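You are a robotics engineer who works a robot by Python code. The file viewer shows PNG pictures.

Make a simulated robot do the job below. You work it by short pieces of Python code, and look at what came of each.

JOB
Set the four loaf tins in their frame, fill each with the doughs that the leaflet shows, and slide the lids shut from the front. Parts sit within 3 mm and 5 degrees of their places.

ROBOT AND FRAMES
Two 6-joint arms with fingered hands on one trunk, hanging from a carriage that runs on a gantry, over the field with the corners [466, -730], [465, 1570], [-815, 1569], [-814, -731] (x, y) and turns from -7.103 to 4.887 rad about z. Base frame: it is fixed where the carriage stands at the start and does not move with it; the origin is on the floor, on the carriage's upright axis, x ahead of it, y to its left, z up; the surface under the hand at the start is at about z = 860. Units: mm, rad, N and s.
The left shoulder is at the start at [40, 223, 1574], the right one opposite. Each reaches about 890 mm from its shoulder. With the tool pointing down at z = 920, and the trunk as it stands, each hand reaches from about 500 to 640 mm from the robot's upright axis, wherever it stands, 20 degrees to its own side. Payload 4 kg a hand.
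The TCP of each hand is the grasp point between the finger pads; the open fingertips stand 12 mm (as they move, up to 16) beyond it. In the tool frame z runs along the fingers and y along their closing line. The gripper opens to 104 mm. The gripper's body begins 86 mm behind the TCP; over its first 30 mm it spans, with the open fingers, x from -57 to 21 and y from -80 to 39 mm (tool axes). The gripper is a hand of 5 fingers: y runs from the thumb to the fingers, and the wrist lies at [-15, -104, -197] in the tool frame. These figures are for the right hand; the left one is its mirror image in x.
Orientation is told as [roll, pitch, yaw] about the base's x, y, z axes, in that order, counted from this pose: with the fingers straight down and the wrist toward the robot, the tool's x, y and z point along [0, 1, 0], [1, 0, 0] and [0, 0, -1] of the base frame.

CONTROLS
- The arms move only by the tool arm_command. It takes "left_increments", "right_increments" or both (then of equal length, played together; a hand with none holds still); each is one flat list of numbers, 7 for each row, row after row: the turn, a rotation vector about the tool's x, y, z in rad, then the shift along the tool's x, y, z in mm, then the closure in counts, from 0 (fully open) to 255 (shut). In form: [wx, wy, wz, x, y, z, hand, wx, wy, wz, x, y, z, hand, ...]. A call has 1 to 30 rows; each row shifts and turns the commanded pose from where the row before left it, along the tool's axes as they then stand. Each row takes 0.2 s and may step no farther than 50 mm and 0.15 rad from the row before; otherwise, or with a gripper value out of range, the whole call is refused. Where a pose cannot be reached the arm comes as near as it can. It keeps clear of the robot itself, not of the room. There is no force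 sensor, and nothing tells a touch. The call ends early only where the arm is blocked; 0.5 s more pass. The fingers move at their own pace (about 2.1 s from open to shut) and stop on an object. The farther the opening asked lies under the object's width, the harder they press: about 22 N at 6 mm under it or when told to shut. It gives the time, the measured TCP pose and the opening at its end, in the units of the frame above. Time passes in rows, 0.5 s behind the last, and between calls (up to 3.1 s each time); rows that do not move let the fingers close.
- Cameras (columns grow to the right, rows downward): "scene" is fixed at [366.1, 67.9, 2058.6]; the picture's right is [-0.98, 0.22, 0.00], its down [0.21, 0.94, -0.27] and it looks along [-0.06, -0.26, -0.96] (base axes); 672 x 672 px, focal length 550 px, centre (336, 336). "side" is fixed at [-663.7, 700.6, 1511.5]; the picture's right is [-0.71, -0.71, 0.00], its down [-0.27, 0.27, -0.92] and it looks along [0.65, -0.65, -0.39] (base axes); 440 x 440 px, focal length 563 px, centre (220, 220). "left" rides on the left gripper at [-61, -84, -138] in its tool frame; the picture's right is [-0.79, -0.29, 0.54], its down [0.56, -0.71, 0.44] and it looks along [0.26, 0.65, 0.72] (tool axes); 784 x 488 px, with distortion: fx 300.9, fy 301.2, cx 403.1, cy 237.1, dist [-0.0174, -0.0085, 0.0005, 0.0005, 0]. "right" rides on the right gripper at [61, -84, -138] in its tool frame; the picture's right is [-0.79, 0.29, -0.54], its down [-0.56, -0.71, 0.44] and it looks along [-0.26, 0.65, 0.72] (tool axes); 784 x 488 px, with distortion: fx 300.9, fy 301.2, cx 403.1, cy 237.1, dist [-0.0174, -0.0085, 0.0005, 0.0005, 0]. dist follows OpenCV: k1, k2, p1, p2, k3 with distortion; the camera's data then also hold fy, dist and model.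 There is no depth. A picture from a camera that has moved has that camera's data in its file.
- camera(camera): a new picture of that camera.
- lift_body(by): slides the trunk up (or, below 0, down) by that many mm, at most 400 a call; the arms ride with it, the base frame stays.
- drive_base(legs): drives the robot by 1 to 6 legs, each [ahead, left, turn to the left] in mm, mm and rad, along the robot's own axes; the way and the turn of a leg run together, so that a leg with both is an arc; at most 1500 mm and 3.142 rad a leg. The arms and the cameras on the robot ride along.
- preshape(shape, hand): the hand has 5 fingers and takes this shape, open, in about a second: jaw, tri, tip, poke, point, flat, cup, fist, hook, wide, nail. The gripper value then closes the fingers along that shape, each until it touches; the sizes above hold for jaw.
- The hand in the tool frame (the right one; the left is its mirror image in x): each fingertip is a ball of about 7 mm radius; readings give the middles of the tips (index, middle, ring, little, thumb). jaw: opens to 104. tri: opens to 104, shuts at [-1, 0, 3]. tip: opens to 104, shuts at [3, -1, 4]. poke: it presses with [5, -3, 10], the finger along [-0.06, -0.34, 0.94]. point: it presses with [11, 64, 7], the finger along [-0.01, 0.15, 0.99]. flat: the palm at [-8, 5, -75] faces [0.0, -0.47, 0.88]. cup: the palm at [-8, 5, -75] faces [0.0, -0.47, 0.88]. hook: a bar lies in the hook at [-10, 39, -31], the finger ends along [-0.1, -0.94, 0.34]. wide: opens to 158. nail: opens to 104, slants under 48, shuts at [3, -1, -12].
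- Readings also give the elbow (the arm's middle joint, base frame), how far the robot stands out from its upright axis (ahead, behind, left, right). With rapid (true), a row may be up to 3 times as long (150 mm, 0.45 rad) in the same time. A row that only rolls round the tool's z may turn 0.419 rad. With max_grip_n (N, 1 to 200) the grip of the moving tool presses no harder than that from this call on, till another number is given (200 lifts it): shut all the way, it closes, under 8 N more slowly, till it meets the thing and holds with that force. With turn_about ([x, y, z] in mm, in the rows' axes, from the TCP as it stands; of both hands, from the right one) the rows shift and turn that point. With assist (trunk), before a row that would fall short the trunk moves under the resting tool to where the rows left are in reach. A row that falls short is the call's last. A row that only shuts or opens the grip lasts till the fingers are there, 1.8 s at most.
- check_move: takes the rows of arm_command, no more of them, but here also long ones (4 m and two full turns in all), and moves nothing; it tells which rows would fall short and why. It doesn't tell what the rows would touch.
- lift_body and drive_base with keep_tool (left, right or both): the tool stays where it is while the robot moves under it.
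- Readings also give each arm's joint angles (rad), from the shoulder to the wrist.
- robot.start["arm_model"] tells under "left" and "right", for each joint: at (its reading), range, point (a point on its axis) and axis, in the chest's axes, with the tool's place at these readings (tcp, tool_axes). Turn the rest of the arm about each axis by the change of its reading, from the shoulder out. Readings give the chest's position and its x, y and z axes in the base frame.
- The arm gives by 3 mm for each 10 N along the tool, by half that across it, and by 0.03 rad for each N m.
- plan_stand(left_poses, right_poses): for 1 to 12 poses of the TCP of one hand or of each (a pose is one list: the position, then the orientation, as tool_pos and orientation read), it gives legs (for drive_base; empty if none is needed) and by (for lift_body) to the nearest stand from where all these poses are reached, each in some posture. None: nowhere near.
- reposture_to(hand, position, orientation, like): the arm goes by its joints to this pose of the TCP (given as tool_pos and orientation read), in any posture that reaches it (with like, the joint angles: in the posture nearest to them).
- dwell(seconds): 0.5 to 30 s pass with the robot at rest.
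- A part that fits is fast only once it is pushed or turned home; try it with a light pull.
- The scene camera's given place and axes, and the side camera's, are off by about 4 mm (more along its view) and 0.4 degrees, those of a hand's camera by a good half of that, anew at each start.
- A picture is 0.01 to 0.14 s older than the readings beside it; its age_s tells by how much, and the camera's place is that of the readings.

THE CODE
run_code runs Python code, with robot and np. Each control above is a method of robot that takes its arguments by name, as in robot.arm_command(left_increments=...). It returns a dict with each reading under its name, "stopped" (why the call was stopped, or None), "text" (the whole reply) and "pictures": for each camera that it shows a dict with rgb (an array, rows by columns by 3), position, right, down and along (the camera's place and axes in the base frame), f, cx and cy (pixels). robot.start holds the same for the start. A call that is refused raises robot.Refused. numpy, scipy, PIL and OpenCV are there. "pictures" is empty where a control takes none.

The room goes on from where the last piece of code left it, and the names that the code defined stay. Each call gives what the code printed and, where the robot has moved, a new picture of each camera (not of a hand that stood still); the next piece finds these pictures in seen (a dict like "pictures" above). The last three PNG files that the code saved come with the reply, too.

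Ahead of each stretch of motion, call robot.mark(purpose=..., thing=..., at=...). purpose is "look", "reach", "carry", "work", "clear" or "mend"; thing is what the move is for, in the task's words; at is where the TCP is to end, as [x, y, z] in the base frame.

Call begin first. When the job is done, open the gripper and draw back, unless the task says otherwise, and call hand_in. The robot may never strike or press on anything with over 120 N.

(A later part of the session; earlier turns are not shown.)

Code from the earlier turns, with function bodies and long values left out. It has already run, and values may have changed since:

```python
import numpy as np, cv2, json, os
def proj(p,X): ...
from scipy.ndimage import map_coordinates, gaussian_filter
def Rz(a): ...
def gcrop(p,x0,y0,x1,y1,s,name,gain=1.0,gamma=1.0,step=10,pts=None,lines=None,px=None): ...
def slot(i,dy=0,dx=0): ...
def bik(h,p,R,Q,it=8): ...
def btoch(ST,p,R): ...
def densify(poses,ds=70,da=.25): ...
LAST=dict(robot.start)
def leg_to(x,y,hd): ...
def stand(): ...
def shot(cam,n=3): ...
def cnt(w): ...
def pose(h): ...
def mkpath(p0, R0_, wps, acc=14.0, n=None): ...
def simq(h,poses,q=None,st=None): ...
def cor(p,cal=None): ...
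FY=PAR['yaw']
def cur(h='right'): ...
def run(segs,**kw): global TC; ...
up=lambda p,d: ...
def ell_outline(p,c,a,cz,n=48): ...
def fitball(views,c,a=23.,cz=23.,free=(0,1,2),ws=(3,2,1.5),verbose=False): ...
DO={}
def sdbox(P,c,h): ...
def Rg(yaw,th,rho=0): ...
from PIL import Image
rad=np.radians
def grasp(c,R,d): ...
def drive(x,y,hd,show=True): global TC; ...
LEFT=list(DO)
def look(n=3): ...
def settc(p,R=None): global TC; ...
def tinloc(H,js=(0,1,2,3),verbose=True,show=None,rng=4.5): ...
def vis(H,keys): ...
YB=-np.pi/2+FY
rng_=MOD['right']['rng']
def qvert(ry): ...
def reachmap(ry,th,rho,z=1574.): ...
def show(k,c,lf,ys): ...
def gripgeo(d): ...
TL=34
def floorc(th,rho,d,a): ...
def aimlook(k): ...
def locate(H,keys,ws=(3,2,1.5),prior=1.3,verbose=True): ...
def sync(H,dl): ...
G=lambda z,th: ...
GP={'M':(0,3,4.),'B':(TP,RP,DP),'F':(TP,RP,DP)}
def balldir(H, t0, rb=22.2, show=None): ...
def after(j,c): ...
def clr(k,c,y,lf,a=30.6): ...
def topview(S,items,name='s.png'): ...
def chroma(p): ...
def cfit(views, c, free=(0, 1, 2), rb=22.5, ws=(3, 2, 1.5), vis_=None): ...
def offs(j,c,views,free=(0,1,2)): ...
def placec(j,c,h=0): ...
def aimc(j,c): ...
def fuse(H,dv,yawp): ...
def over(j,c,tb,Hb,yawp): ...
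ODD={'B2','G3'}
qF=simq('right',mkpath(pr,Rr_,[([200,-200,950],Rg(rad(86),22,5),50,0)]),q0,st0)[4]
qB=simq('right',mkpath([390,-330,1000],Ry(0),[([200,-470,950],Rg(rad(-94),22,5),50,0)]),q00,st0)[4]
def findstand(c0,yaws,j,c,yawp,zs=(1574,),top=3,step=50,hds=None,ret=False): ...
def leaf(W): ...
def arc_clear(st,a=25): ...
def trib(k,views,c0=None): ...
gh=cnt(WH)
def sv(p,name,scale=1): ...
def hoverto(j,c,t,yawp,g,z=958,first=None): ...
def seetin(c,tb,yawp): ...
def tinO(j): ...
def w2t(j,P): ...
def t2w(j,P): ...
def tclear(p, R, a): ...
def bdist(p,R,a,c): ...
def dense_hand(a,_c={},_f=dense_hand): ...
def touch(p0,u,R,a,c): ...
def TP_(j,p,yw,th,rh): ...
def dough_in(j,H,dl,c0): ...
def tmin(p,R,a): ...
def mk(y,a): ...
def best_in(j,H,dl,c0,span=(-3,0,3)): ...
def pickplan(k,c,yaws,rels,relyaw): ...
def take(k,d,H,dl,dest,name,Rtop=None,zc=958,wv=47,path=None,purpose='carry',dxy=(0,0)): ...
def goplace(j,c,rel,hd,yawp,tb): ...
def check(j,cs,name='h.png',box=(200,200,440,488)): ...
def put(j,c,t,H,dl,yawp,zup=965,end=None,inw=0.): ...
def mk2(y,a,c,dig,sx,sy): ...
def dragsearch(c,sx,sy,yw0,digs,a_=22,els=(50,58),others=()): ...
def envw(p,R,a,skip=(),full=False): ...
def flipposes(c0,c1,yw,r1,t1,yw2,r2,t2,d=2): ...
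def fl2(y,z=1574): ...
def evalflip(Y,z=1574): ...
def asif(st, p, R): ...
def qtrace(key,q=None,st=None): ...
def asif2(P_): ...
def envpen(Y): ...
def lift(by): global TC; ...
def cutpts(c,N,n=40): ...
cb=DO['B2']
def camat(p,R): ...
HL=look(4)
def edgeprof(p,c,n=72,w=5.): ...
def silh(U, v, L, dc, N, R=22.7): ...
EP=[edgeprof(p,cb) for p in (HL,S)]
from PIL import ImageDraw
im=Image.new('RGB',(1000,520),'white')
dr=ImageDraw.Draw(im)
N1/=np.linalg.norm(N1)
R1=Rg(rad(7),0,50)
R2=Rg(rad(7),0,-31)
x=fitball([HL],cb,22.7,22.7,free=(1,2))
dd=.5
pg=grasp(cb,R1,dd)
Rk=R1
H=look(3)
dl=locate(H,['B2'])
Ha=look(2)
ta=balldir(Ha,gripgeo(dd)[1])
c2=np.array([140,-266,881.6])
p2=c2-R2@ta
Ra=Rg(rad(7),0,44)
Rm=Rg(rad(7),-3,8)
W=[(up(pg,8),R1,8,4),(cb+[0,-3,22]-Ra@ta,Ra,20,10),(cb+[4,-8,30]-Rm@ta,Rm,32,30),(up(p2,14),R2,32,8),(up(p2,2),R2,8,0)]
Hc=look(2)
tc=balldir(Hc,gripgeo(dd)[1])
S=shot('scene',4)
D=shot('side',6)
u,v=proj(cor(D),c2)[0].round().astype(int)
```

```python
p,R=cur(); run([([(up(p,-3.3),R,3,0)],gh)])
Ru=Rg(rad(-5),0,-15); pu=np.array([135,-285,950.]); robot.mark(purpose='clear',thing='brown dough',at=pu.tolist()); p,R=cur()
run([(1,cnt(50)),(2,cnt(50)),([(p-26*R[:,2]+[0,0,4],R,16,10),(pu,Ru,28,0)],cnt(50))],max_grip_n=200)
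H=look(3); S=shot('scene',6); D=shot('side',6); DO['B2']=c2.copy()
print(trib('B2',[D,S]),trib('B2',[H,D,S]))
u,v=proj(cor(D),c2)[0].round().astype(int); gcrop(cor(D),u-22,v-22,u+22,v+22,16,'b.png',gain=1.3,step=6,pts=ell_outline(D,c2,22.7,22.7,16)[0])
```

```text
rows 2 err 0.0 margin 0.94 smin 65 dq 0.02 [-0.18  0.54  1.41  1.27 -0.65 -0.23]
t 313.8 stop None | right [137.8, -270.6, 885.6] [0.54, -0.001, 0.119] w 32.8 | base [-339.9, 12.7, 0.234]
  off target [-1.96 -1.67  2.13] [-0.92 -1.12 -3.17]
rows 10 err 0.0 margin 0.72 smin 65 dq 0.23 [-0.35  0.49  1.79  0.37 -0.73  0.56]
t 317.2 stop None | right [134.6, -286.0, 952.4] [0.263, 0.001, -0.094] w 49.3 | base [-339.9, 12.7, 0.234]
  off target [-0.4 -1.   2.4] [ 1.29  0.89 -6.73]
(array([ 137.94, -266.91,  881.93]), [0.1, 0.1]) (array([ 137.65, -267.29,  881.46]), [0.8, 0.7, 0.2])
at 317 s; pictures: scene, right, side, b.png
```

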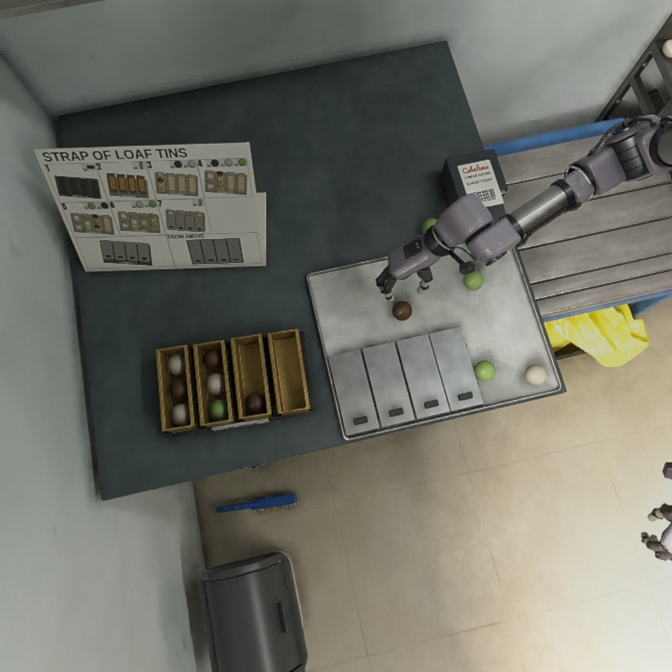

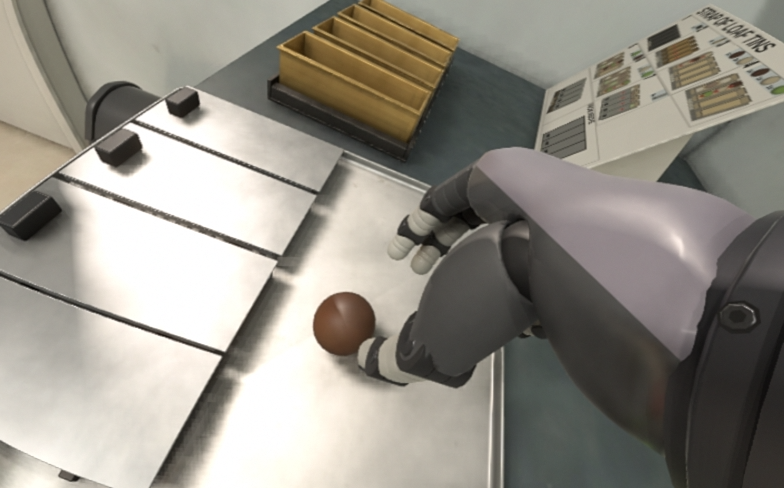

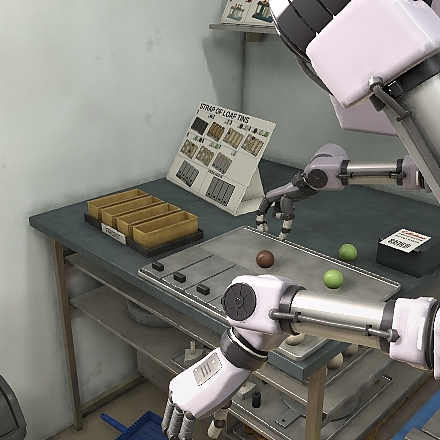

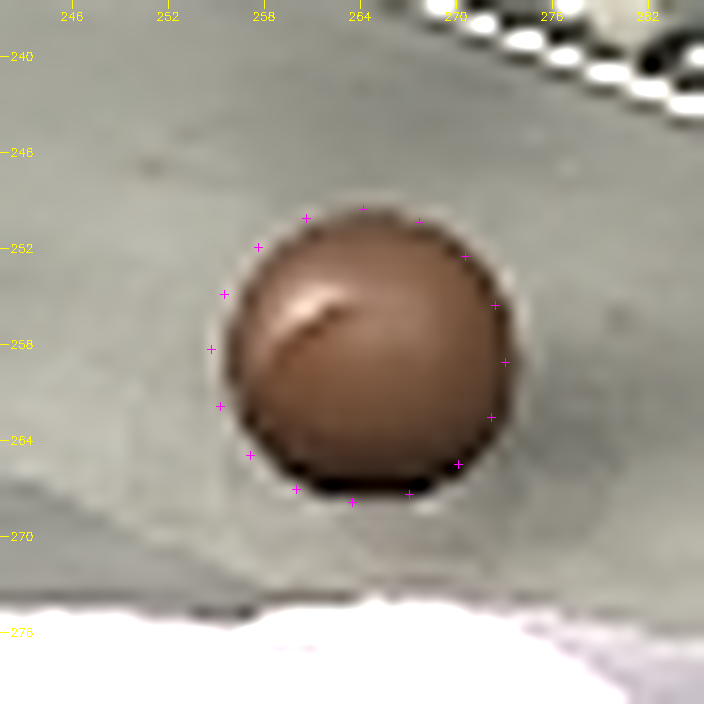

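```python
DO['B2']=np.array([137.8,-267.,881.7]); ODD.discard('B2')
for z in (1500,1574):
    print(z,findstand(DO['B2'],[-94,-110,-125,-140,-160],2,'B',YB,zs=(z,),top=4,hds=np.arange(-1.0,.41,.2)))
for y in (-94,-110,-125,-140,-160): print(y,envw(grasp(DO['B2'],Rg(rad(y),22,6),2),Rg(rad(y),22,6),30.6,('B2',),True))
for k in ('G0','G1'):
    for z in (1500,1574): print(k,z,findstand(DO[k],[-94,-110,-125,-140],2,'M',YB,zs=(z,),top=2,hds=np.arange(-1.0,.41,.2)))
```

```text
1500 [(108, -140, [350.0, 250.0, -0.4, 1500.0], 108, np.float64(0.29)), (103, -125, [300.0, 250.0, -0.4, 1500.0], 103, np.float64(0.31)), (97, -110, [150.0, 150.0, -0.0, 1500.0], 97, np.float64(0.24)), (96, -160, [450.0, 250.0, -0.6, 1500.0], 96, np.float64(0.25))]
1574 [(96, -160, [400.0, 200.0, -0.2, 1574.0], 96, np.float64(0.25)), (94, -140, [450.0, 200.0, -0.4, 1574.0], 94, np.float64(0.23)), (90, -125, [400.0, 200.0, -0.4, 1574.0], 90, np.float64(0.24)), (81, -110, [300.0, 200.0, -0.2, 1574.0], 82, np.float64(0.2))]
-94 {'ball': (120.2, 'lit2.0'), 'rim': (96.7, 'idx0.0'), 'floor': (-0.1, 'th0.0'), 'lid': (13.2, 'th1.2'), 'box': (234.1, 'lit2.0')}
-110 {'ball': (125.4, 'lit2.0'), 'rim': (95.3, 'idx0.0'), 'floor': (-0.1, 'th0.0'), 'lid': (15.8, 'th1.2'), 'box': (235.4, 'mid1.6')}
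-125 {'ball': (127.5, 'mid0.0'), 'rim': (90.4, 'cam0.0'), 'floor': (-0.1, 'th0.0'), 'lid': (20.9, 'th1.2'), 'box': (233.7, 'mid1.8')}
-140 {'ball': (124.4, 'mid0.0'), 'rim': (85.2, 'cam0.0'), 'floor': (-0.1, 'th0.0'), 'lid': (28.3, 'th1.2'), 'box': (233.8, 'mid2.0')}
-160 {'ball': (123.5, 'mid0.2'), 'rim': (84.8, 'cam0.0'), 'floor': (-0.1, 'th0.0'), 'lid': (40.9, 'th1.0'), 'box': (234.7, 'idx1.0')}
G0 1500 [(61, -140, [200.0, 300.0, -0.4, 1500.0], 61, np.float64(0.32)), (59, -125, [200.0, 300.0, -0.4, 1500.0], 59, np.float64(0.32))]
G0 1574 [(73, -110, [150.0, 250.0, -0.2, 1574.0], 73, np.float64(0.26)), (73, -125, [150.0, 250.0, -0.2, 1574.0], 73, np.float64(0.33))]
G1 1500 [(69, -125, [200.0, 400.0, -0.6, 1500.0], 69, np.float64(0.33)), (69, -140, [200.0, 400.0, -0.6, 1500.0], 69, np.float64(0.33))]
G1 1574 [(81, -125, [200.0, 300.0, -0.4, 1574.0], 81, np.float64(0.2)), (81, -140, [200.0, 300.0, -0.4, 1574.0], 81, np.float64(0.27))]
at 317 s; pictures: none, as the robot has not moved
```

```python
def tscore(ST,c0,y,j,c,yawp):
    th,rho,d=GP[c]; Rp=Rg(yawp,0 if c=='M' else TL,rho); Rh=Rg(yawp,th,rho); b=aimc(j,c); R0_=Rg(rad(y),th,rho); seed=qF if yawp>0 else qB
    Q,e,s,P=bik('right',*btoch(ST,grasp(b,Rp,d),Rp),np.tile(seed,(len(ST),1)),25); ok=(e<1)&(Q[:,4]<-.15); sc=s.copy(); mg=np.full(len(Q),9.); q2=Q[:,1].copy()
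    for p,R in densify([(grasp(b,Rp,d),Rp),(grasp([b[0],b[1],960],Rh,d),Rh),(grasp([c0[0],c0[1],958],R0_,d),R0_),(grasp(c0,R0_,d),R0_)],60,.2):
        Qn,e,s,P=bik('right',*btoch(ST,p,R),Q,5); ok&=(e<1.5)&(abs(Qn-Q).max(1)<.6); Q=Qn
        mg=np.minimum(mg,np.minimum(Q-rng_[:,0],rng_[:,1]-Q).min(1)); sc=np.minimum(sc,s); q2=np.minimum(q2,Q[:,1])
    return np.where(ok,np.minimum(np.minimum(sc,mg*400),(q2+.2)*400),0)
ST=np.array([(x,y,h,1500) for x in np.arange(50,351,25) for y in np.arange(150,451,25) for h in np.arange(-.8,.21,.1)])
T=[('B2',2,'B',(-100,-120,-140)),('G0',2,'M',(-100,-120,-140)),('G1',3,'B',(-100,-120,-140))]
SC=[np.array([tscore(ST,DO[k],y,j,c,YB) for y in ys]) for k,j,c,ys in T]
tot=np.min([s.max(0) for s in SC],0)
for i in np.argsort(-tot)[:5]: print(ST[i].round(2),[(t[0],t[3][s[:,i].argmax()],round(s[:,i].max())) for t,s in zip(T,SC)])
for k,c in (('G0','M'),('G1','B')):
    for y in (-100,-120,-140):
        R=Rg(rad(y),*GP[c][:2]); f=envw(grasp(DO[k],R,GP[c][2]),R,30.6,(k,'B2'),True); print(k,y,{q:f[q] for q in('ball','rim','box','lid')})
```

```text
[ 200.   325.    -0.4 1500. ] [('B2', -100, 66), ('G0', -120, 55), ('G1', -140, 86)]
[ 275.   325.    -0.5 1500. ] [('B2', -100, 66), ('G0', -120, 52), ('G1', -140, 86)]
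[ 225.   300.    -0.4 1500. ] [('B2', -100, 62), ('G0', -140, 52), ('G1', -140, 74)]
[ 175.   325.    -0.3 1500. ] [('B2', -100, 66), ('G0', -140, 51), ('G1', -140, 78)]
[ 225.   325.    -0.4 1500. ] [('B2', -100, 77), ('G0', -120, 51), ('G1', -140, 84)]
G0 -100 {'ball': (100.4, 'th1.0'), 'rim': (12.2, 'th0.0'), 'box': (16.3, 'lit2.2'), 'lid': (192.5, 'wrist0.7')}
G0 -120 {'ball': (108.8, 'lit1.0'), 'rim': (15.9, 'th0.0'), 'box': (23.6, 'lit2.2'), 'lid': (198.3, 'wrist0.5')}
G0 -140 {'ball': (100.7, 'lit1.0'), 'rim': (22.7, 'th0.0'), 'box': (15.4, 'mid2.0'), 'lid': (210.1, 'wrist0.2')}
G1 -100 {'ball': (75.7, 'wrist0.8'), 'rim': (63.9, 'idx0.0'), 'box': (111.8, 'mid2.0'), 'lid': (56.3, 'th1.8')}
G1 -120 {'ball': (88.8, 'wrist0.7'), 'rim': (63.6, 'idx0.0'), 'box': (114.3, 'idx1.0'), 'lid': (53.3, 'th1.8')}
G1 -140 {'ball': (112.3, 'idx1.0'), 'rim': (66.6, 'idx0.0'), 'box': (114.0, 'idx1.6'), 'lid': (60.6, 'th1.7')}
at 317 s; pictures: none, as the robot has not moved
```

```python
def arc_env(st,a=31):
    s=stand(); leg=leg_to(*st); p,R=cur(); p=Rz(-s[2])@(p-[s[0],s[1],0]); R=Rz(-s[2])@R; w=(1e9,); S,nm=dense_hand(a)
    for f in np.linspace(0,1,31):
        th=leg[2]*f; k_=1 if abs(th)<1e-6 else np.sin(th/2)/(th/2); o=Rz(s[2]+th/2)@np.array([leg[0],leg[1],0])*f*k_+[s[0],s[1],0]; Q=Rz(s[2]+th)
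        w=min(w,envw(Q@p+o,Q@R,a),tinsclear(Q@p+o,Q@R,a))
    return w
def tinsclear(p,R,a):
    S,nm=dense_hand(a); P=(p+S[:,:3]@R.T-[532.7,-191.3,0])@Rz(FY); v=sdbox(P,[0,0,895],[156,92,34.5])-S[:,3]; return round(float(v.min()),1),'tins',nm[v.argmin()]
stB=(200,325,-.4); print(arc_env(stB),arc_clear(stB)); assert arc_env(stB)[0]>9
robot.mark(purpose='reach',thing='brown dough',at=grasp(DO['B2'],Rg(rad(-102),22,6),2).tolist())
drive(*stB)
H=look(1); settc(.5*(H['tool'][0]+pose('right')[0])); Rk=Rg(rad(-102),22,6); pg=grasp(DO['B2'],Rk,2)
W=[(np.array([290,-215,968.]),Rg(rad(-65),8,0),45,60),(pg-62*Rk[:,2],Rk,45,25),(pg-24*Rk[:,2],Rk,25,0)]
print(min(min(envw(p,R,31,('B2',)),tinsclear(p,R,31)) for p,R in mkpath(*cur(),W)))
run([(W,cnt(47))]); H,dl=aimlook('B2')
```

```text
(7.3, 'tins', 'mid0.0') 205.53466357386418
Traceback (most recent call last):
  File "code208", line 9, in <module>
    stB=(200,325,-.4); print(arc_env(stB),arc_clear(stB)); assert arc_env(stB)[0]>9
                                                                  ^^^^^^^^^^^^^^^^^
AssertionError
at 317 s; pictures: none, as the robot has not moved
```

```python
Rk=Rg(rad(-102),22,6); pg=grasp(DO['B2'],Rk,2); ph=pg-72*Rk[:,2]+[0,0,22]
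P1=asif((*stB,1500),ph,Rk); W=[(*P1,45,0)]
print(P1[0],min(envw(p,R,31) for p,R in mkpath(*cur(),W)),simq('right',mkpath(*cur(),W)))
assert min(envw(p,R,31) for p,R in mkpath(*cur(),W))[0]>15
robot.mark(purpose='reach',thing='brown dough',at=pg.tolist())
run([(W,cnt(47))]); print(arc_env(stB)); assert arc_env(stB)[0]>15
drive(*stB); H=look(1); settc(.5*(H['tool'][0]+pose('right')[0]))
W=[(pg-55*Rk[:,2],Rk,35,15),(pg-24*Rk[:,2],Rk,25,0)]
run([(W,cnt(47))]); H,dl=aimlook('B2')
```

```text
[ -43.41 -471.59  974.81] (17.6, 'box', 'th0.0') (np.float64(0.03753850938784243), np.float64(0.4365526309786394), np.float64(101.50208950434535), np.float64(0.19822129207307015), array([-0.72,  0.42,  1.8 , -0.74, -1.31,  1.88]))
rows 12 err 0.0 margin 0.44 smin 102 dq 0.20 [-0.72  0.42  1.8  -0.74 -1.31  1.88]
t 320.1 stop None | right [-44.7, -472.2, 974.7] [-0.107, -0.379, -1.107] w 46.1 | base [-339.9, 12.7, 0.234]
  off target [-1.29 -0.61 -0.11] [ 4.92 -3.63 -2.26]
(17.6, 'box', 'th0.0')
t 323.7 stop None stand [ 202.4  322.3   -0.4 1499.2] aim [200.  325.   -0.4] meas-cmd [-1.7   0.33  2.09] [ 2.65 -6.92 -0.37]
rows 4 err 0.0 margin 0.44 smin 116 dq 0.10 [-0.62  0.37  1.52 -0.82 -1.14  2.  ]
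t 324.9 stop None | right [144.9, -255.9, 908.8] [-0.106, -0.378, -1.738] w 46.1 | base [200.7, 322.4, -0.4]
  off target [1.12 0.39 0.25] [ 2.64 -6.92  2.58]
delta [ 1.8  -1.04 -0.1 ] r [22.64] reading-picture [1.16 0.5  0.55]
at 325 s; pictures: scene, right, left, side, h.png
```

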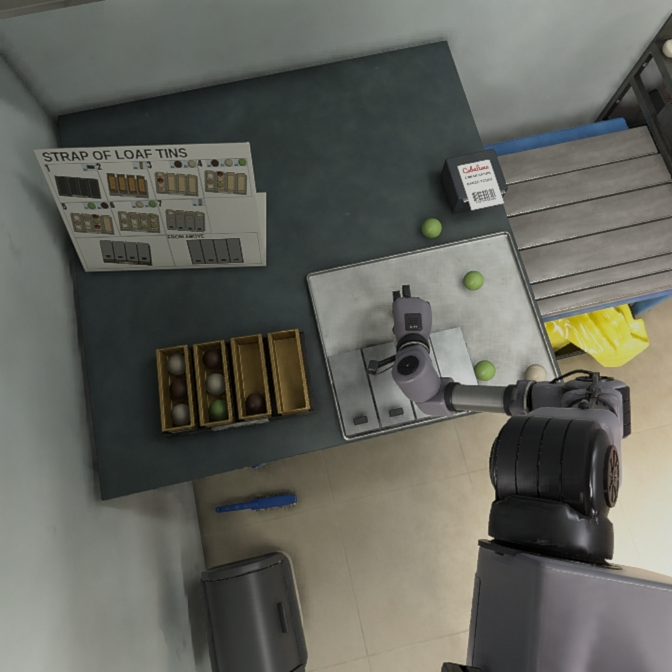

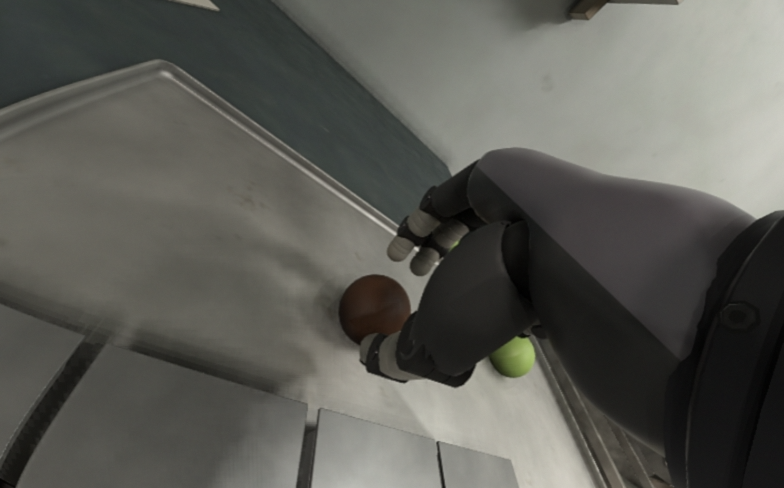

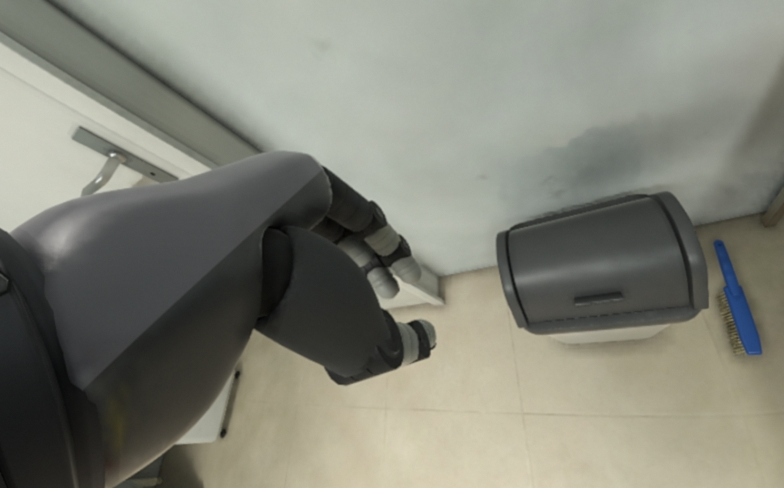

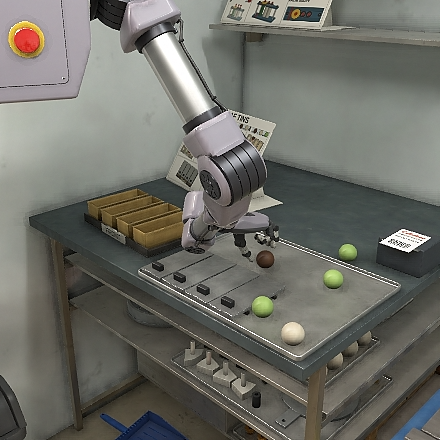

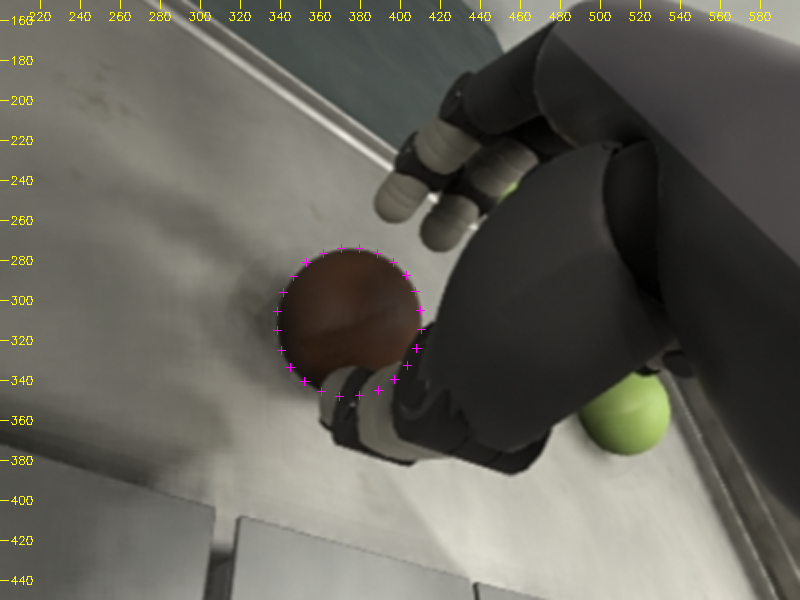

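```python
def armpath(k,j,c,yawp,z=958):
    th,rho,d=GP[c]; pg=grasp(DO[k],Rk,d); Rh=Rg(yawp,th,rho); b=aimc(j,c); pe=grasp([b[0],b[1],z],Rh,d); u=(pe-pg)*[1,1,0]; u/=np.linalg.norm(u)
    W=[(up(pg,8),Rk,8,4),(np.r_[pg[:2]+25*u[:2],pe[2]+3],Rk,30,35),(pe,Rh,45,0)]
    PP=mkpath(pg,Rk,W); print('path clear',min(min(envw(p,R,24,(k,)),tinsclear(p,R,24)) for p,R in PP[3:]))
    return W,grasp(b,Rh,d)
W,dest=armpath('B2',2,'B',YB)
Hb,tb=take('B2',2,H,dl,dest,'brown dough',path=W)
H,t,dl=seetin('B',tb,YB); print(t)
```

```text
path clear (14.1, 'tins', 'th0.0')
rows 5 err 0.0 margin 0.55 smin 109 dq 0.05 [-0.58  0.37  1.4  -0.85 -1.08  2.05]
t 326.8 stop None | right [139.3, -263.6, 887.4] [-0.106, -0.378, -1.738] w 35.4 | base [200.7, 322.4, -0.4]
  off target [-0.34  1.    0.98] [ 2.64 -6.92  2.58]
[[8.2, 24.3, 3.5], [-9.9, 24.6, 3.5], [-26.2, -7.6, -57.9], [-42.1, -8.6, -65.5], [0.1, -25.5, 2.6]] 35.4
ball in tool [-0.67  0.06  5.94] r 21.88 n 46 med 0.36
   -> [-0.76  0.19  6.17]
rows 13 err 0.0 margin 0.39 smin 110 dq 0.11 [ 0.16 -0.01  1.15 -1.1  -1.22  1.55]
t 330.7 stop None | right [492.1, -239.1, 964.5] [-0.109, -0.378, -1.599] w 30.8 | base [200.7, 322.4, -0.4]
  off target [0.23 0.55 1.78] [ 3.66 -3.7   1.03]
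[[8.5, 23.2, 4.7], [-10.4, 22.8, 4.5], [-25.7, -6.8, -58.4], [-42.2, -7.8, -64.0], [0.1, -25.5, 2.6]] 30.8
ball in tool [ 0.83 -0.8   7.1 ] r 20.1 n 62 med 0.47
   -> [ 0.68 -0.59  7.46]
ball in tool [ 0.72 -0.82  7.06] r 20.2 n 57 med 0.51
   -> [ 0.56 -0.6   7.45]
tin delta [ 1.5 -2.9  0.5] n 206 score 0.71
reading-picture [ 1.04 -0.02  0.77] used [ 1.82 -2.37  0.85]
[-0.37 -0.05  6.55]
at 331 s; pictures: scene, right, side, h.png, t.png
```

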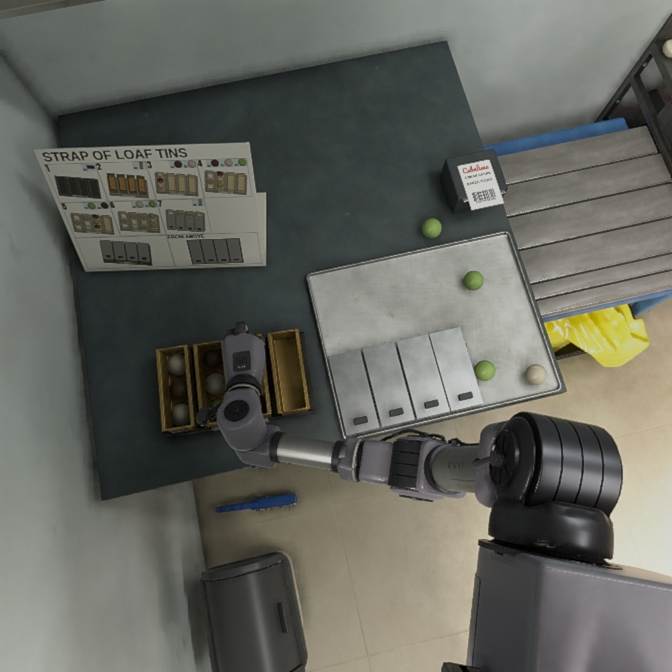

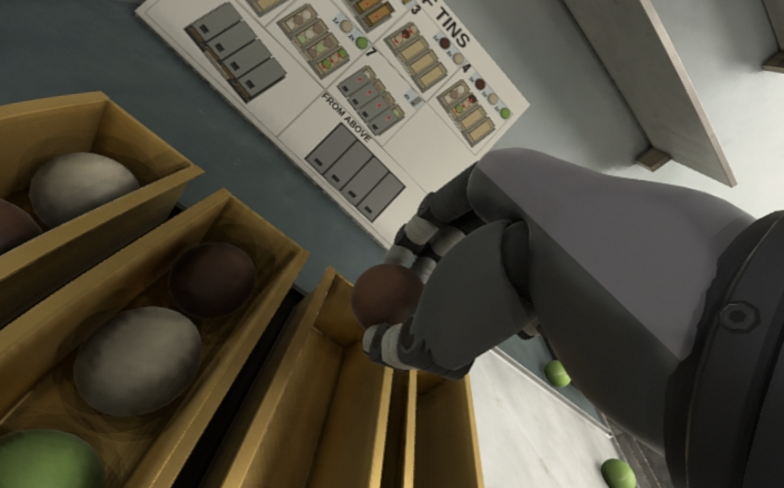

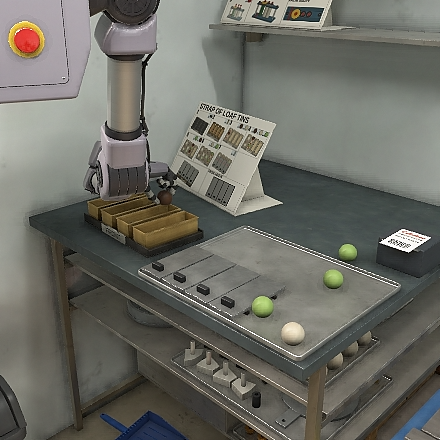

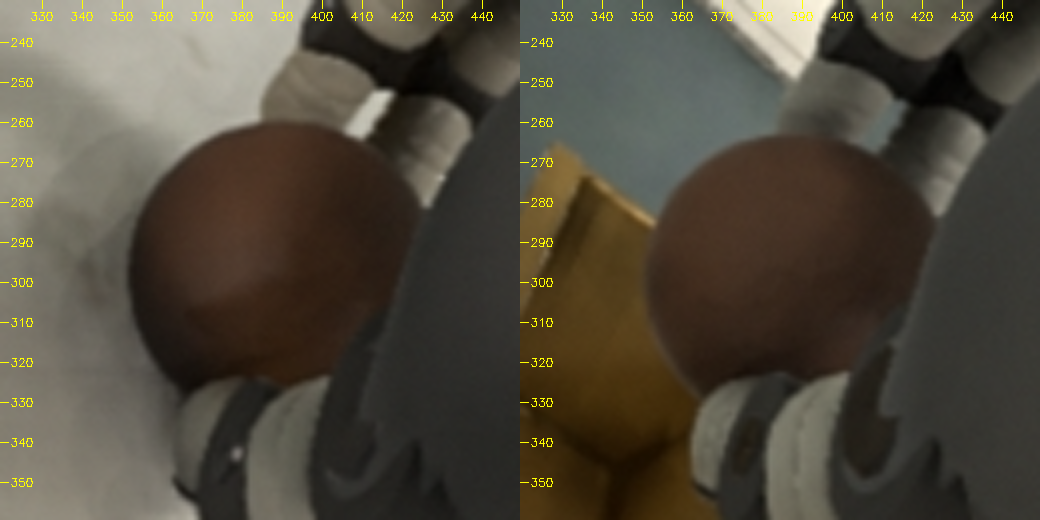

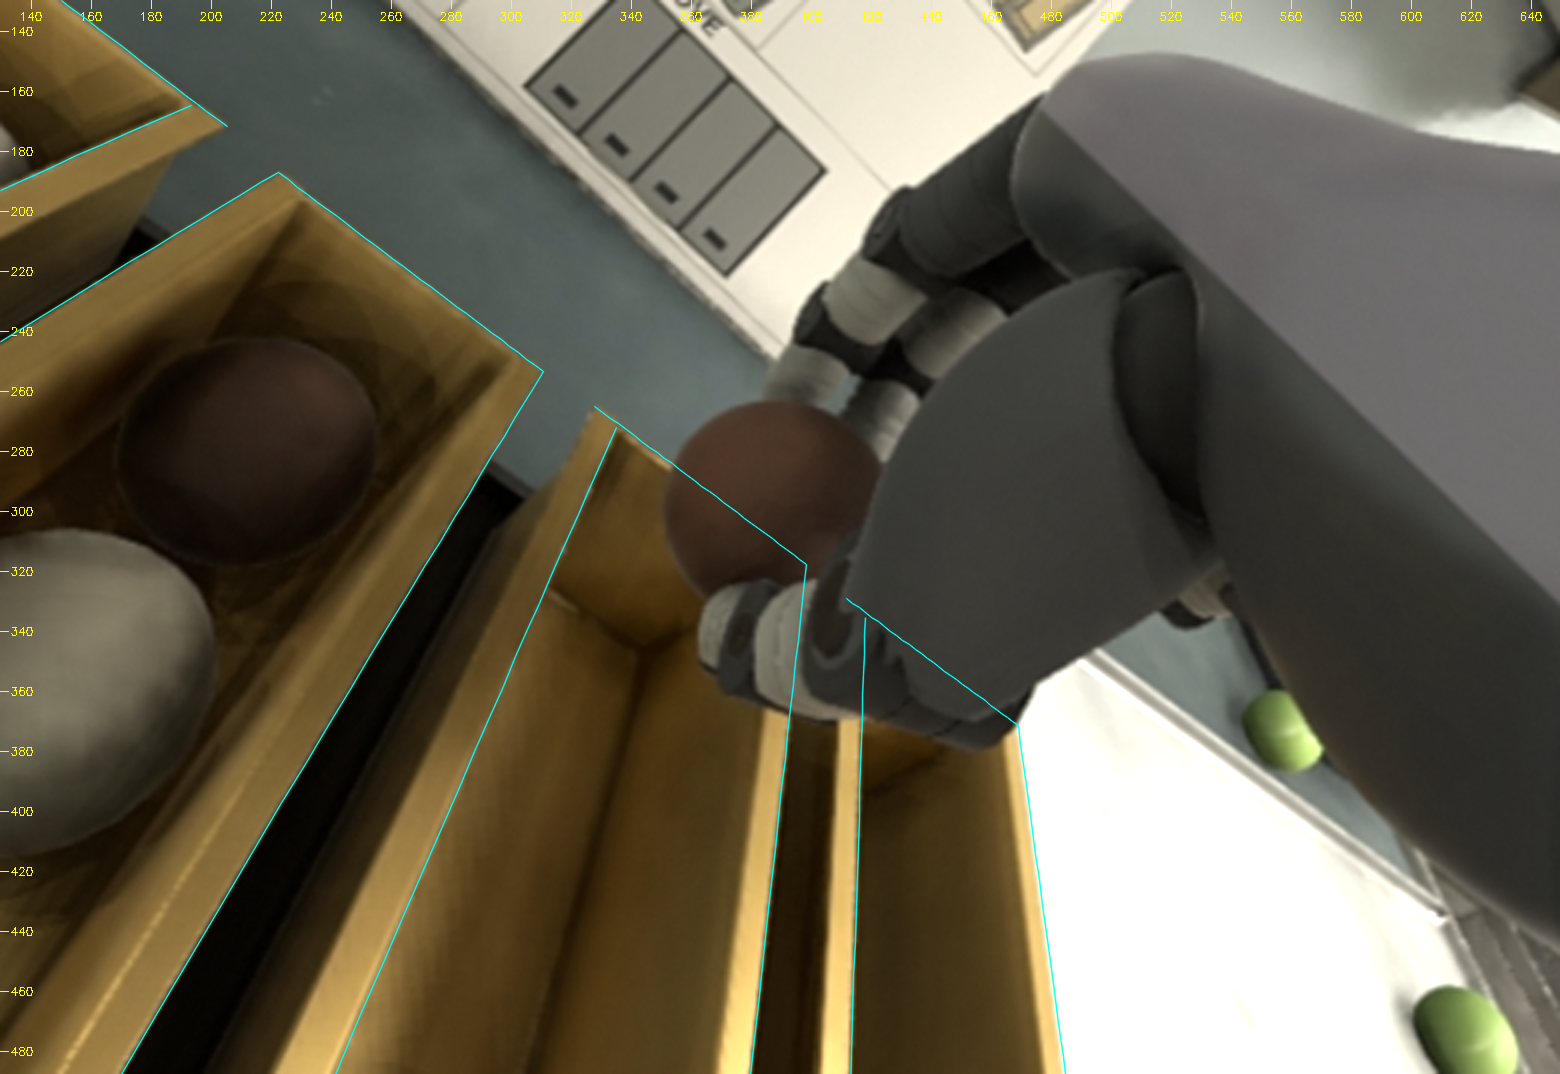

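```python
HV1=H; dv=tinloc(H,rng=5,verbose=False); HV1['dl']=dv
for c,y0 in (('B',-56),('M',0)): print(1,c,best_in(1,H,dv,np.array([0,y0,889.6])))
def put(j,c,t,H,dl,yawp,zup=965,end=None,inw=0.,dx=0.):
    sync(H,dl); th,rho,d=GP[c]; R=Rg(yawp,0 if c=='M' else TL,rho)
    b=aimc(j,c)-[0,0,np.clip((t[2]-3.5-d)*.7,-3,2)]+Rz(FY)@[dx,inw*{'B':1,'F':-1,'M':0}[c],0]; pp=b-R@t; g=cnt(42 if c=='M' else 42.5)
    run([([(up(pp,944-b[2]),R,22,8),(up(pp,12),R,20,0),(pp,R,9,0)],gh)]); put.H=look(2); put.pp=pp
    dv=tinloc(put.H,rng=4); e=put.H['tool'][0]+fuse(put.H,dv,yawp)-pp; put.e=e; print('at release: off',Rz(-FY)@e,'reading',Rz(-FY)@(pose('right')[0]-pp))
    pre=[]
    if 2<np.linalg.norm(e[:2])<4.5: settc(pp+e*[.6,.6,0]); pre=[([(pp,R,4,0)],gh)]
    q=pp-(30 if c=='M' else 24)*R[:,2]; top=np.r_[q[:2],zup+11]; w=[(q,R,14,10),(top,R,35,0)]
    if end is not None: w=[(q,R,14,10),(np.r_[q[:2],950],R,30,15),(*end,35,0)]; top=end[0]
    if pre: run(pre)
    robot.mark(purpose='clear',thing='dough',at=np.array(top).tolist())
    run([(1,g),(2,g),(w,g)],max_grip_n=200)
RvB=Rg(YB,0,3)
put(2,'B',t,H,dl,YB,end=(np.r_[slot(2,-12,0),975],RvB),dx=1.)
H,dl=check(2,'BF')
```

```text
1 B (array([  1.53, -57.79, 889.6 ]), 4)
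1 M (array([  0.15,  -1.18, 889.6 ]), 3)
rows 8 err 0.0 margin 0.38 smin 69 dq 0.10 [ 0.25 -0.01  0.65 -1.49 -1.16  2.06]
t 332.8 stop None | right [489.1, -236.5, 900.4] [-0.12, -0.59, -1.572] w 32.6 | base [200.7, 322.4, -0.4]
  off target [-3.46  2.3  -0.25] [-0.28 -5.07  1.8 ]
tin delta [ 2.7 -0.5  0.3] n 205 score 0.62
at release: off [-1.5   1.33  0.28] reading [-3.62  2.05 -0.25]
rows 13 err 0.0 margin 0.34 smin 69 dq 0.16 [ 0.15 -0.    1.43 -0.63 -1.42  1.27]
t 336.7 stop None | right [489.6, -198.1, 974.6] [-0.052, 0.001, -1.641] w 42.3 | base [200.7, 322.4, -0.4]
  off target [-2.36  2.39 -0.4 ] [ 0.97 -0.43 -0.2 ]
tin delta [ 2.4 -2.8 -0.5] n 300 score 0.71
2 B [-3.1  1. ] votes 5
2 F [ 0.5 -2.7] votes 2
at 337 s; pictures: scene, right, side, h.png
```

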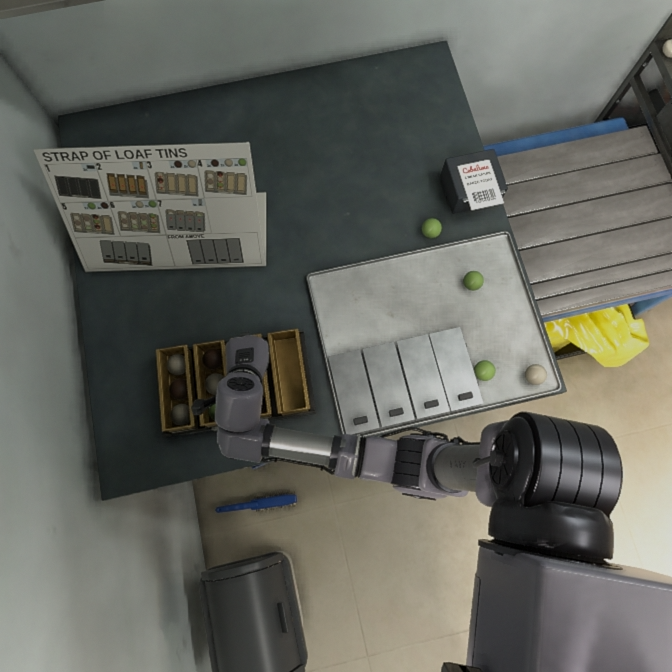

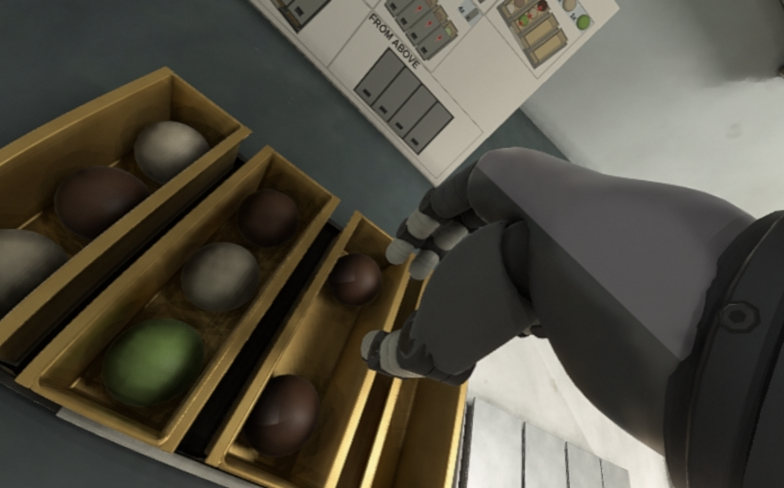

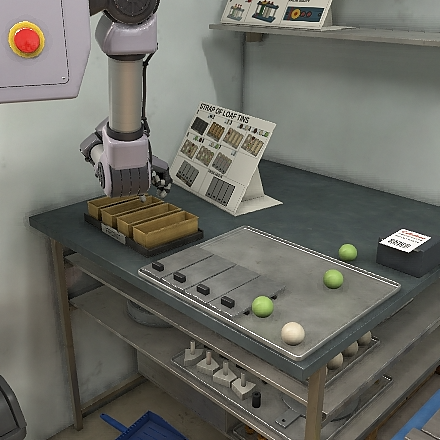

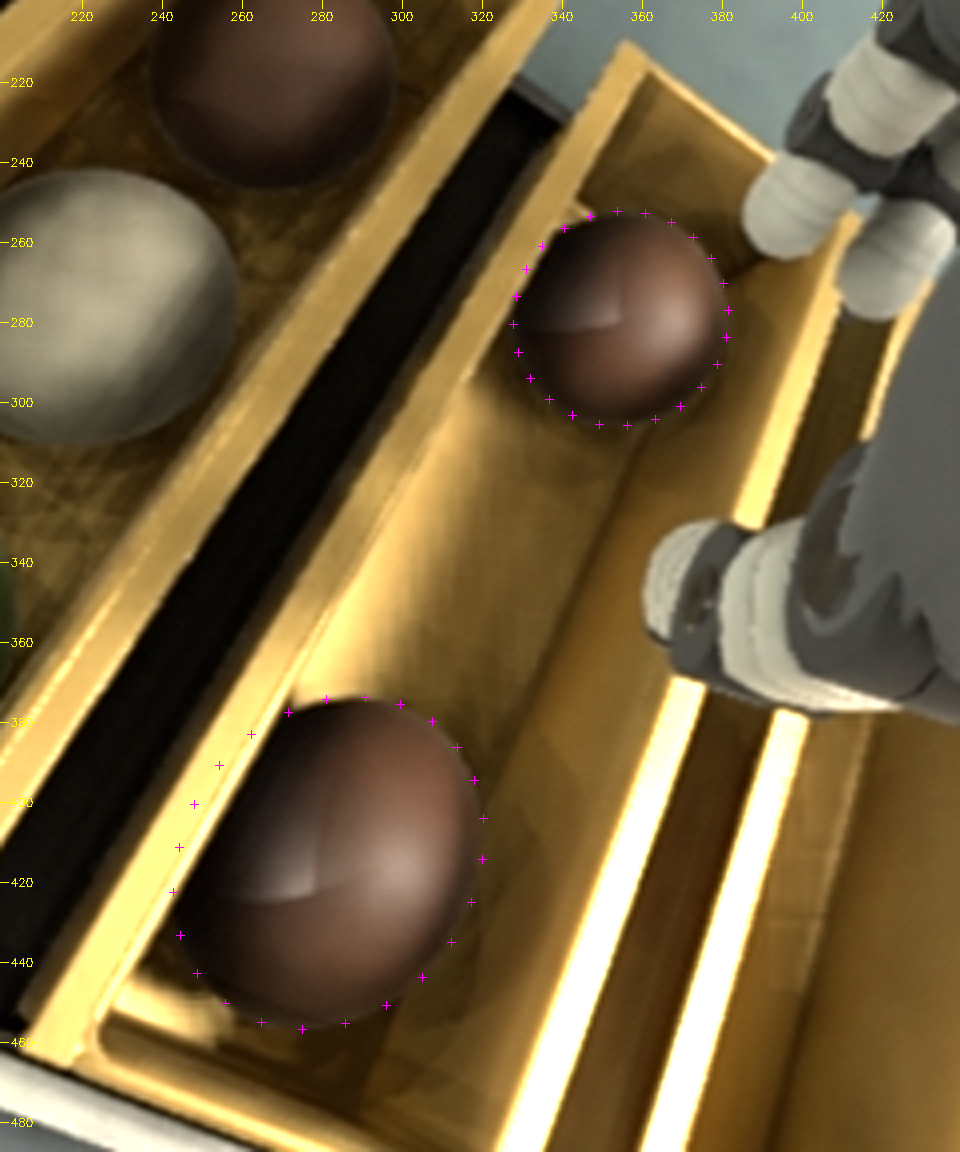

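```python
HV2=H; HV2['dl']=dl
cX=np.array([-3.1,-55.,889.6]); y=[-92,31,12,42]; p,R,n=mk2([*y,51],28,cX,'th',1,-1); p=p+[.5,0,-.5]; print(p,n,tclear(p,R,28),bdist(p,R,28,cX)); g=cnt(42.5)
sync(H,.5*(dl+fuse(H,dl,YB)))
W=[(*TP_(2,p+[3,5,22],*y[:3]),25,10),(*TP_(2,p+[1.5,3,6],*y[:3]),12,3),(*TP_(2,p,*y[:3]),5,0)]
for q,Q in mkpath(*cur(),W): 
    qt=w2t(2,q)[0]; Qt=Rz(-FY)@Q; print(round(tmin(qt,Qt,28),1),bdist(qt,Qt,28,cX)[0],end=' | ')
robot.mark(purpose='mend',thing='back brown dough in the third tin',at=t2w(2,p+[5,0,0]).tolist())
run([(W,g)]); print(LAST['right_fingertips'])
H=look(3); dl=tinloc(H,rng=5); print('tool in tin',w2t(2,H['tool'][0]+dl),'reading',w2t(2,pose('right')[0]),'aim',p); Hs=H; pX=p
o=best_in(2,H,dl,cX,(-1.5,0,1.5)); print('B now',o)
gcrop(cor(H),280,220,480,420,5,'h.png',pts=ell_outline(H,t2w(2,cX)-dl,22.7,22.6,24)[0],step=20,gain=2.5)
```

```text
[-13.6  -64.8  929.22] [ 0.47 -0.42 -0.78] {'side': (2.4, 'th0.0'), 'end': (4.0, 'idx0.0'), 'floor': (32.7, 'th0.0')} (-0.71, 'th0.0', array([ 0.45, -0.43, -0.78]))
37.8 52.48 | 35.0 50.42 | 30.1 48.71 | 25.3 47.51 | 20.6 43.87 | 16.0 36.03 | 11.7 28.48 | 7.9 21.48 | 4.4 9.59 | 3.3 2.33 | 2.4 -0.71 | rows 11 err 0.0 margin 0.38 smin 87 dq 0.09 [ 0.22  0.    0.84 -1.33 -1.21  1.77]
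t 339.1 stop None | right [474.9, -251.6, 929.2] [-0.242, -0.53, -1.552] w 42.3 | base [200.7, 322.4, -0.4]
  off target [-1.04  2.3  -0.02] [-2.01 -0.96 -0.04]
[[7.7, 28.1, 4.1], [-10.5, 28.5, 3.8], [-25.8, -6.6, -56.1], [-43.0, -8.6, -61.3], [-0.4, -28.7, 2.8]]
tin delta [ 2.4 -1.8  0.2] n 182 score 0.65
tool in tin [[-13.01 -64.17 929.65]] reading [[-14.79 -62.58 929.2 ]] aim [-13.6  -64.8  929.22]
B now (array([ -2.36, -53.29, 889.6 ]), 7)
at 339 s; pictures: scene, right, side, h.png
```

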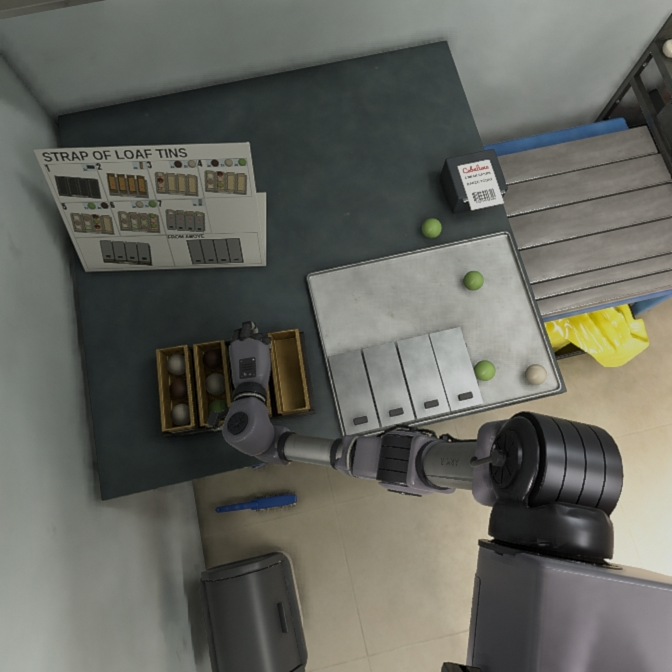

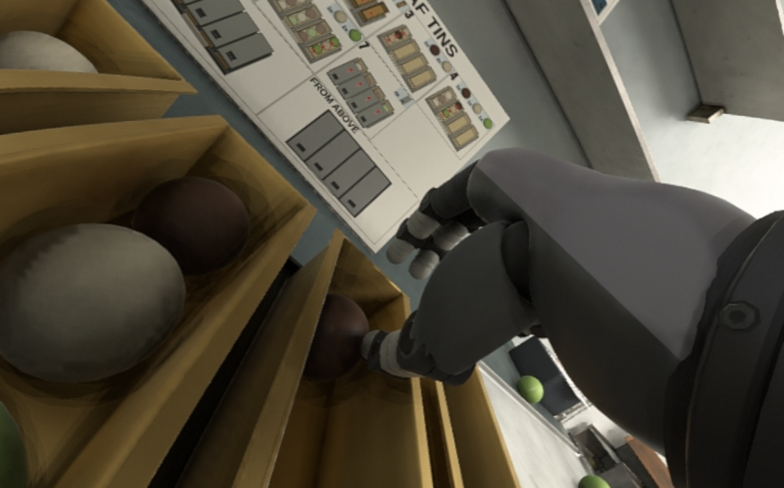

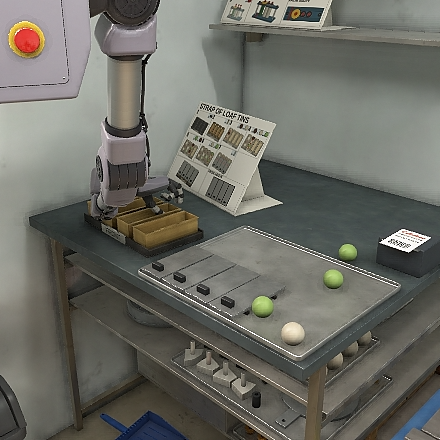

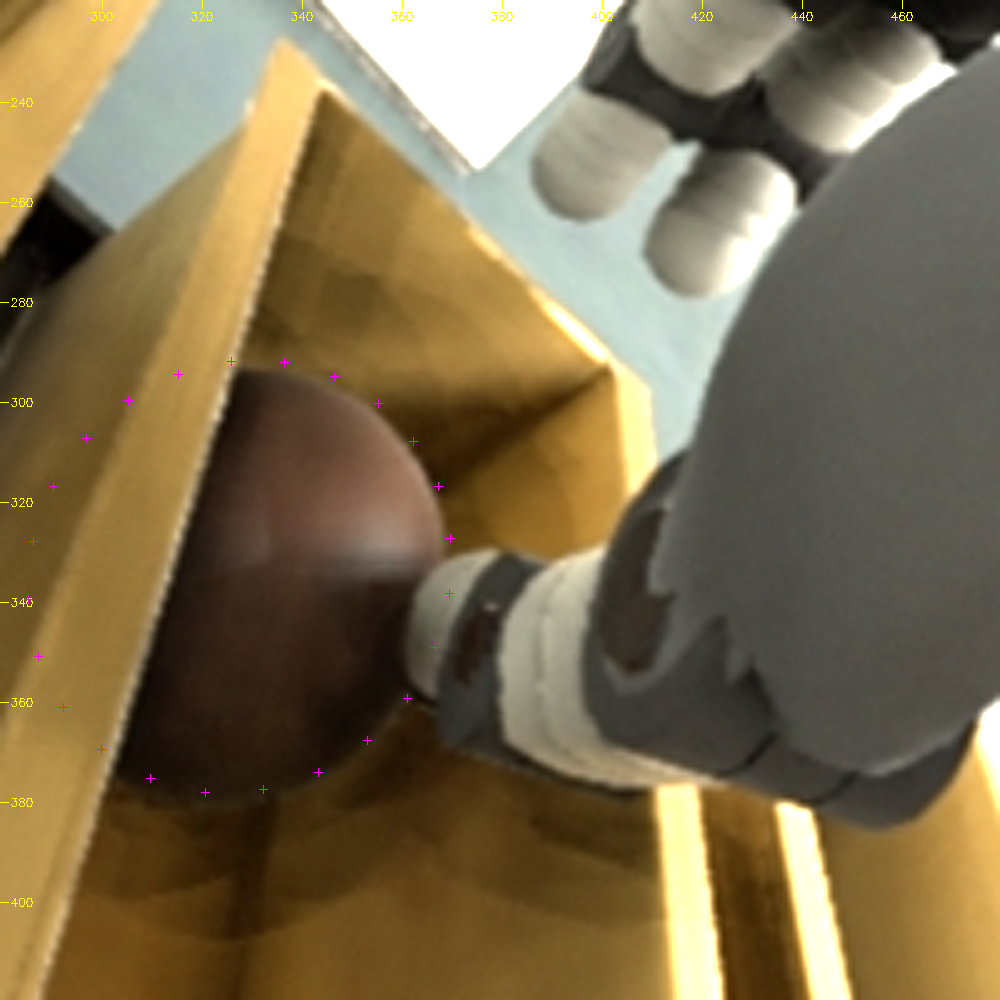

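```python
p,R=cur(); p1=p+Rz(FY)@[4.5,-1.2,-.3]
run([([(p1,R,2.5,0)],g)])
H=look(2); dl=tinloc(H,rng=5); o=best_in(2,H,dl,cX+[2,0,0],(-1.5,0,1.5)); print('B pressed',o)
pe=np.r_[slot(2,-12,0),975]; robot.mark(purpose='clear',thing='brown dough',at=pe.tolist())
run([([(p1+Rz(FY)@[-2,1,9],R,10,4),(p1+Rz(FY)@[2,12,30],Rg(YB,20,8),30,15),(pe,RvB,35,0)],g)])
H,dl=check(2,'BF')
```

```text
rows 2 err 0.0 margin 0.40 smin 85 dq 0.01 [ 0.24  0.    0.81 -1.33 -1.21  1.78]
t 339.8 stop None | right [478.7, -253.5, 929.3] [-0.242, -0.53, -1.552] w 42.3 | base [200.7, 322.4, -0.4]
  off target [-1.64  1.91  0.38] [-2.01 -0.96 -0.04]
tin delta [ 1.6 -1.9  0.2] n 183 score 0.69
B pressed (array([ -0.35, -55.47, 889.6 ]), 9)
rows 8 err 0.0 margin 0.39 smin 91 dq 0.12 [ 0.15 -0.    1.43 -0.63 -1.42  1.27]
t 341.9 stop None | right [492.1, -197.1, 974.4] [-0.051, -0.002, -1.642] w 42.4 | base [200.7, 322.4, -0.4]
  off target [ 0.14  3.39 -0.6 ] [-2.09 -1.22 -1.2 ]
tin delta [ 2.8 -3.2 -0.3] n 304 score 0.71
2 B [ 0.2 -0.7] votes 5
2 F [-3.3 -4.1] votes 1
at 342 s; pictures: scene, right, side, h.png
```

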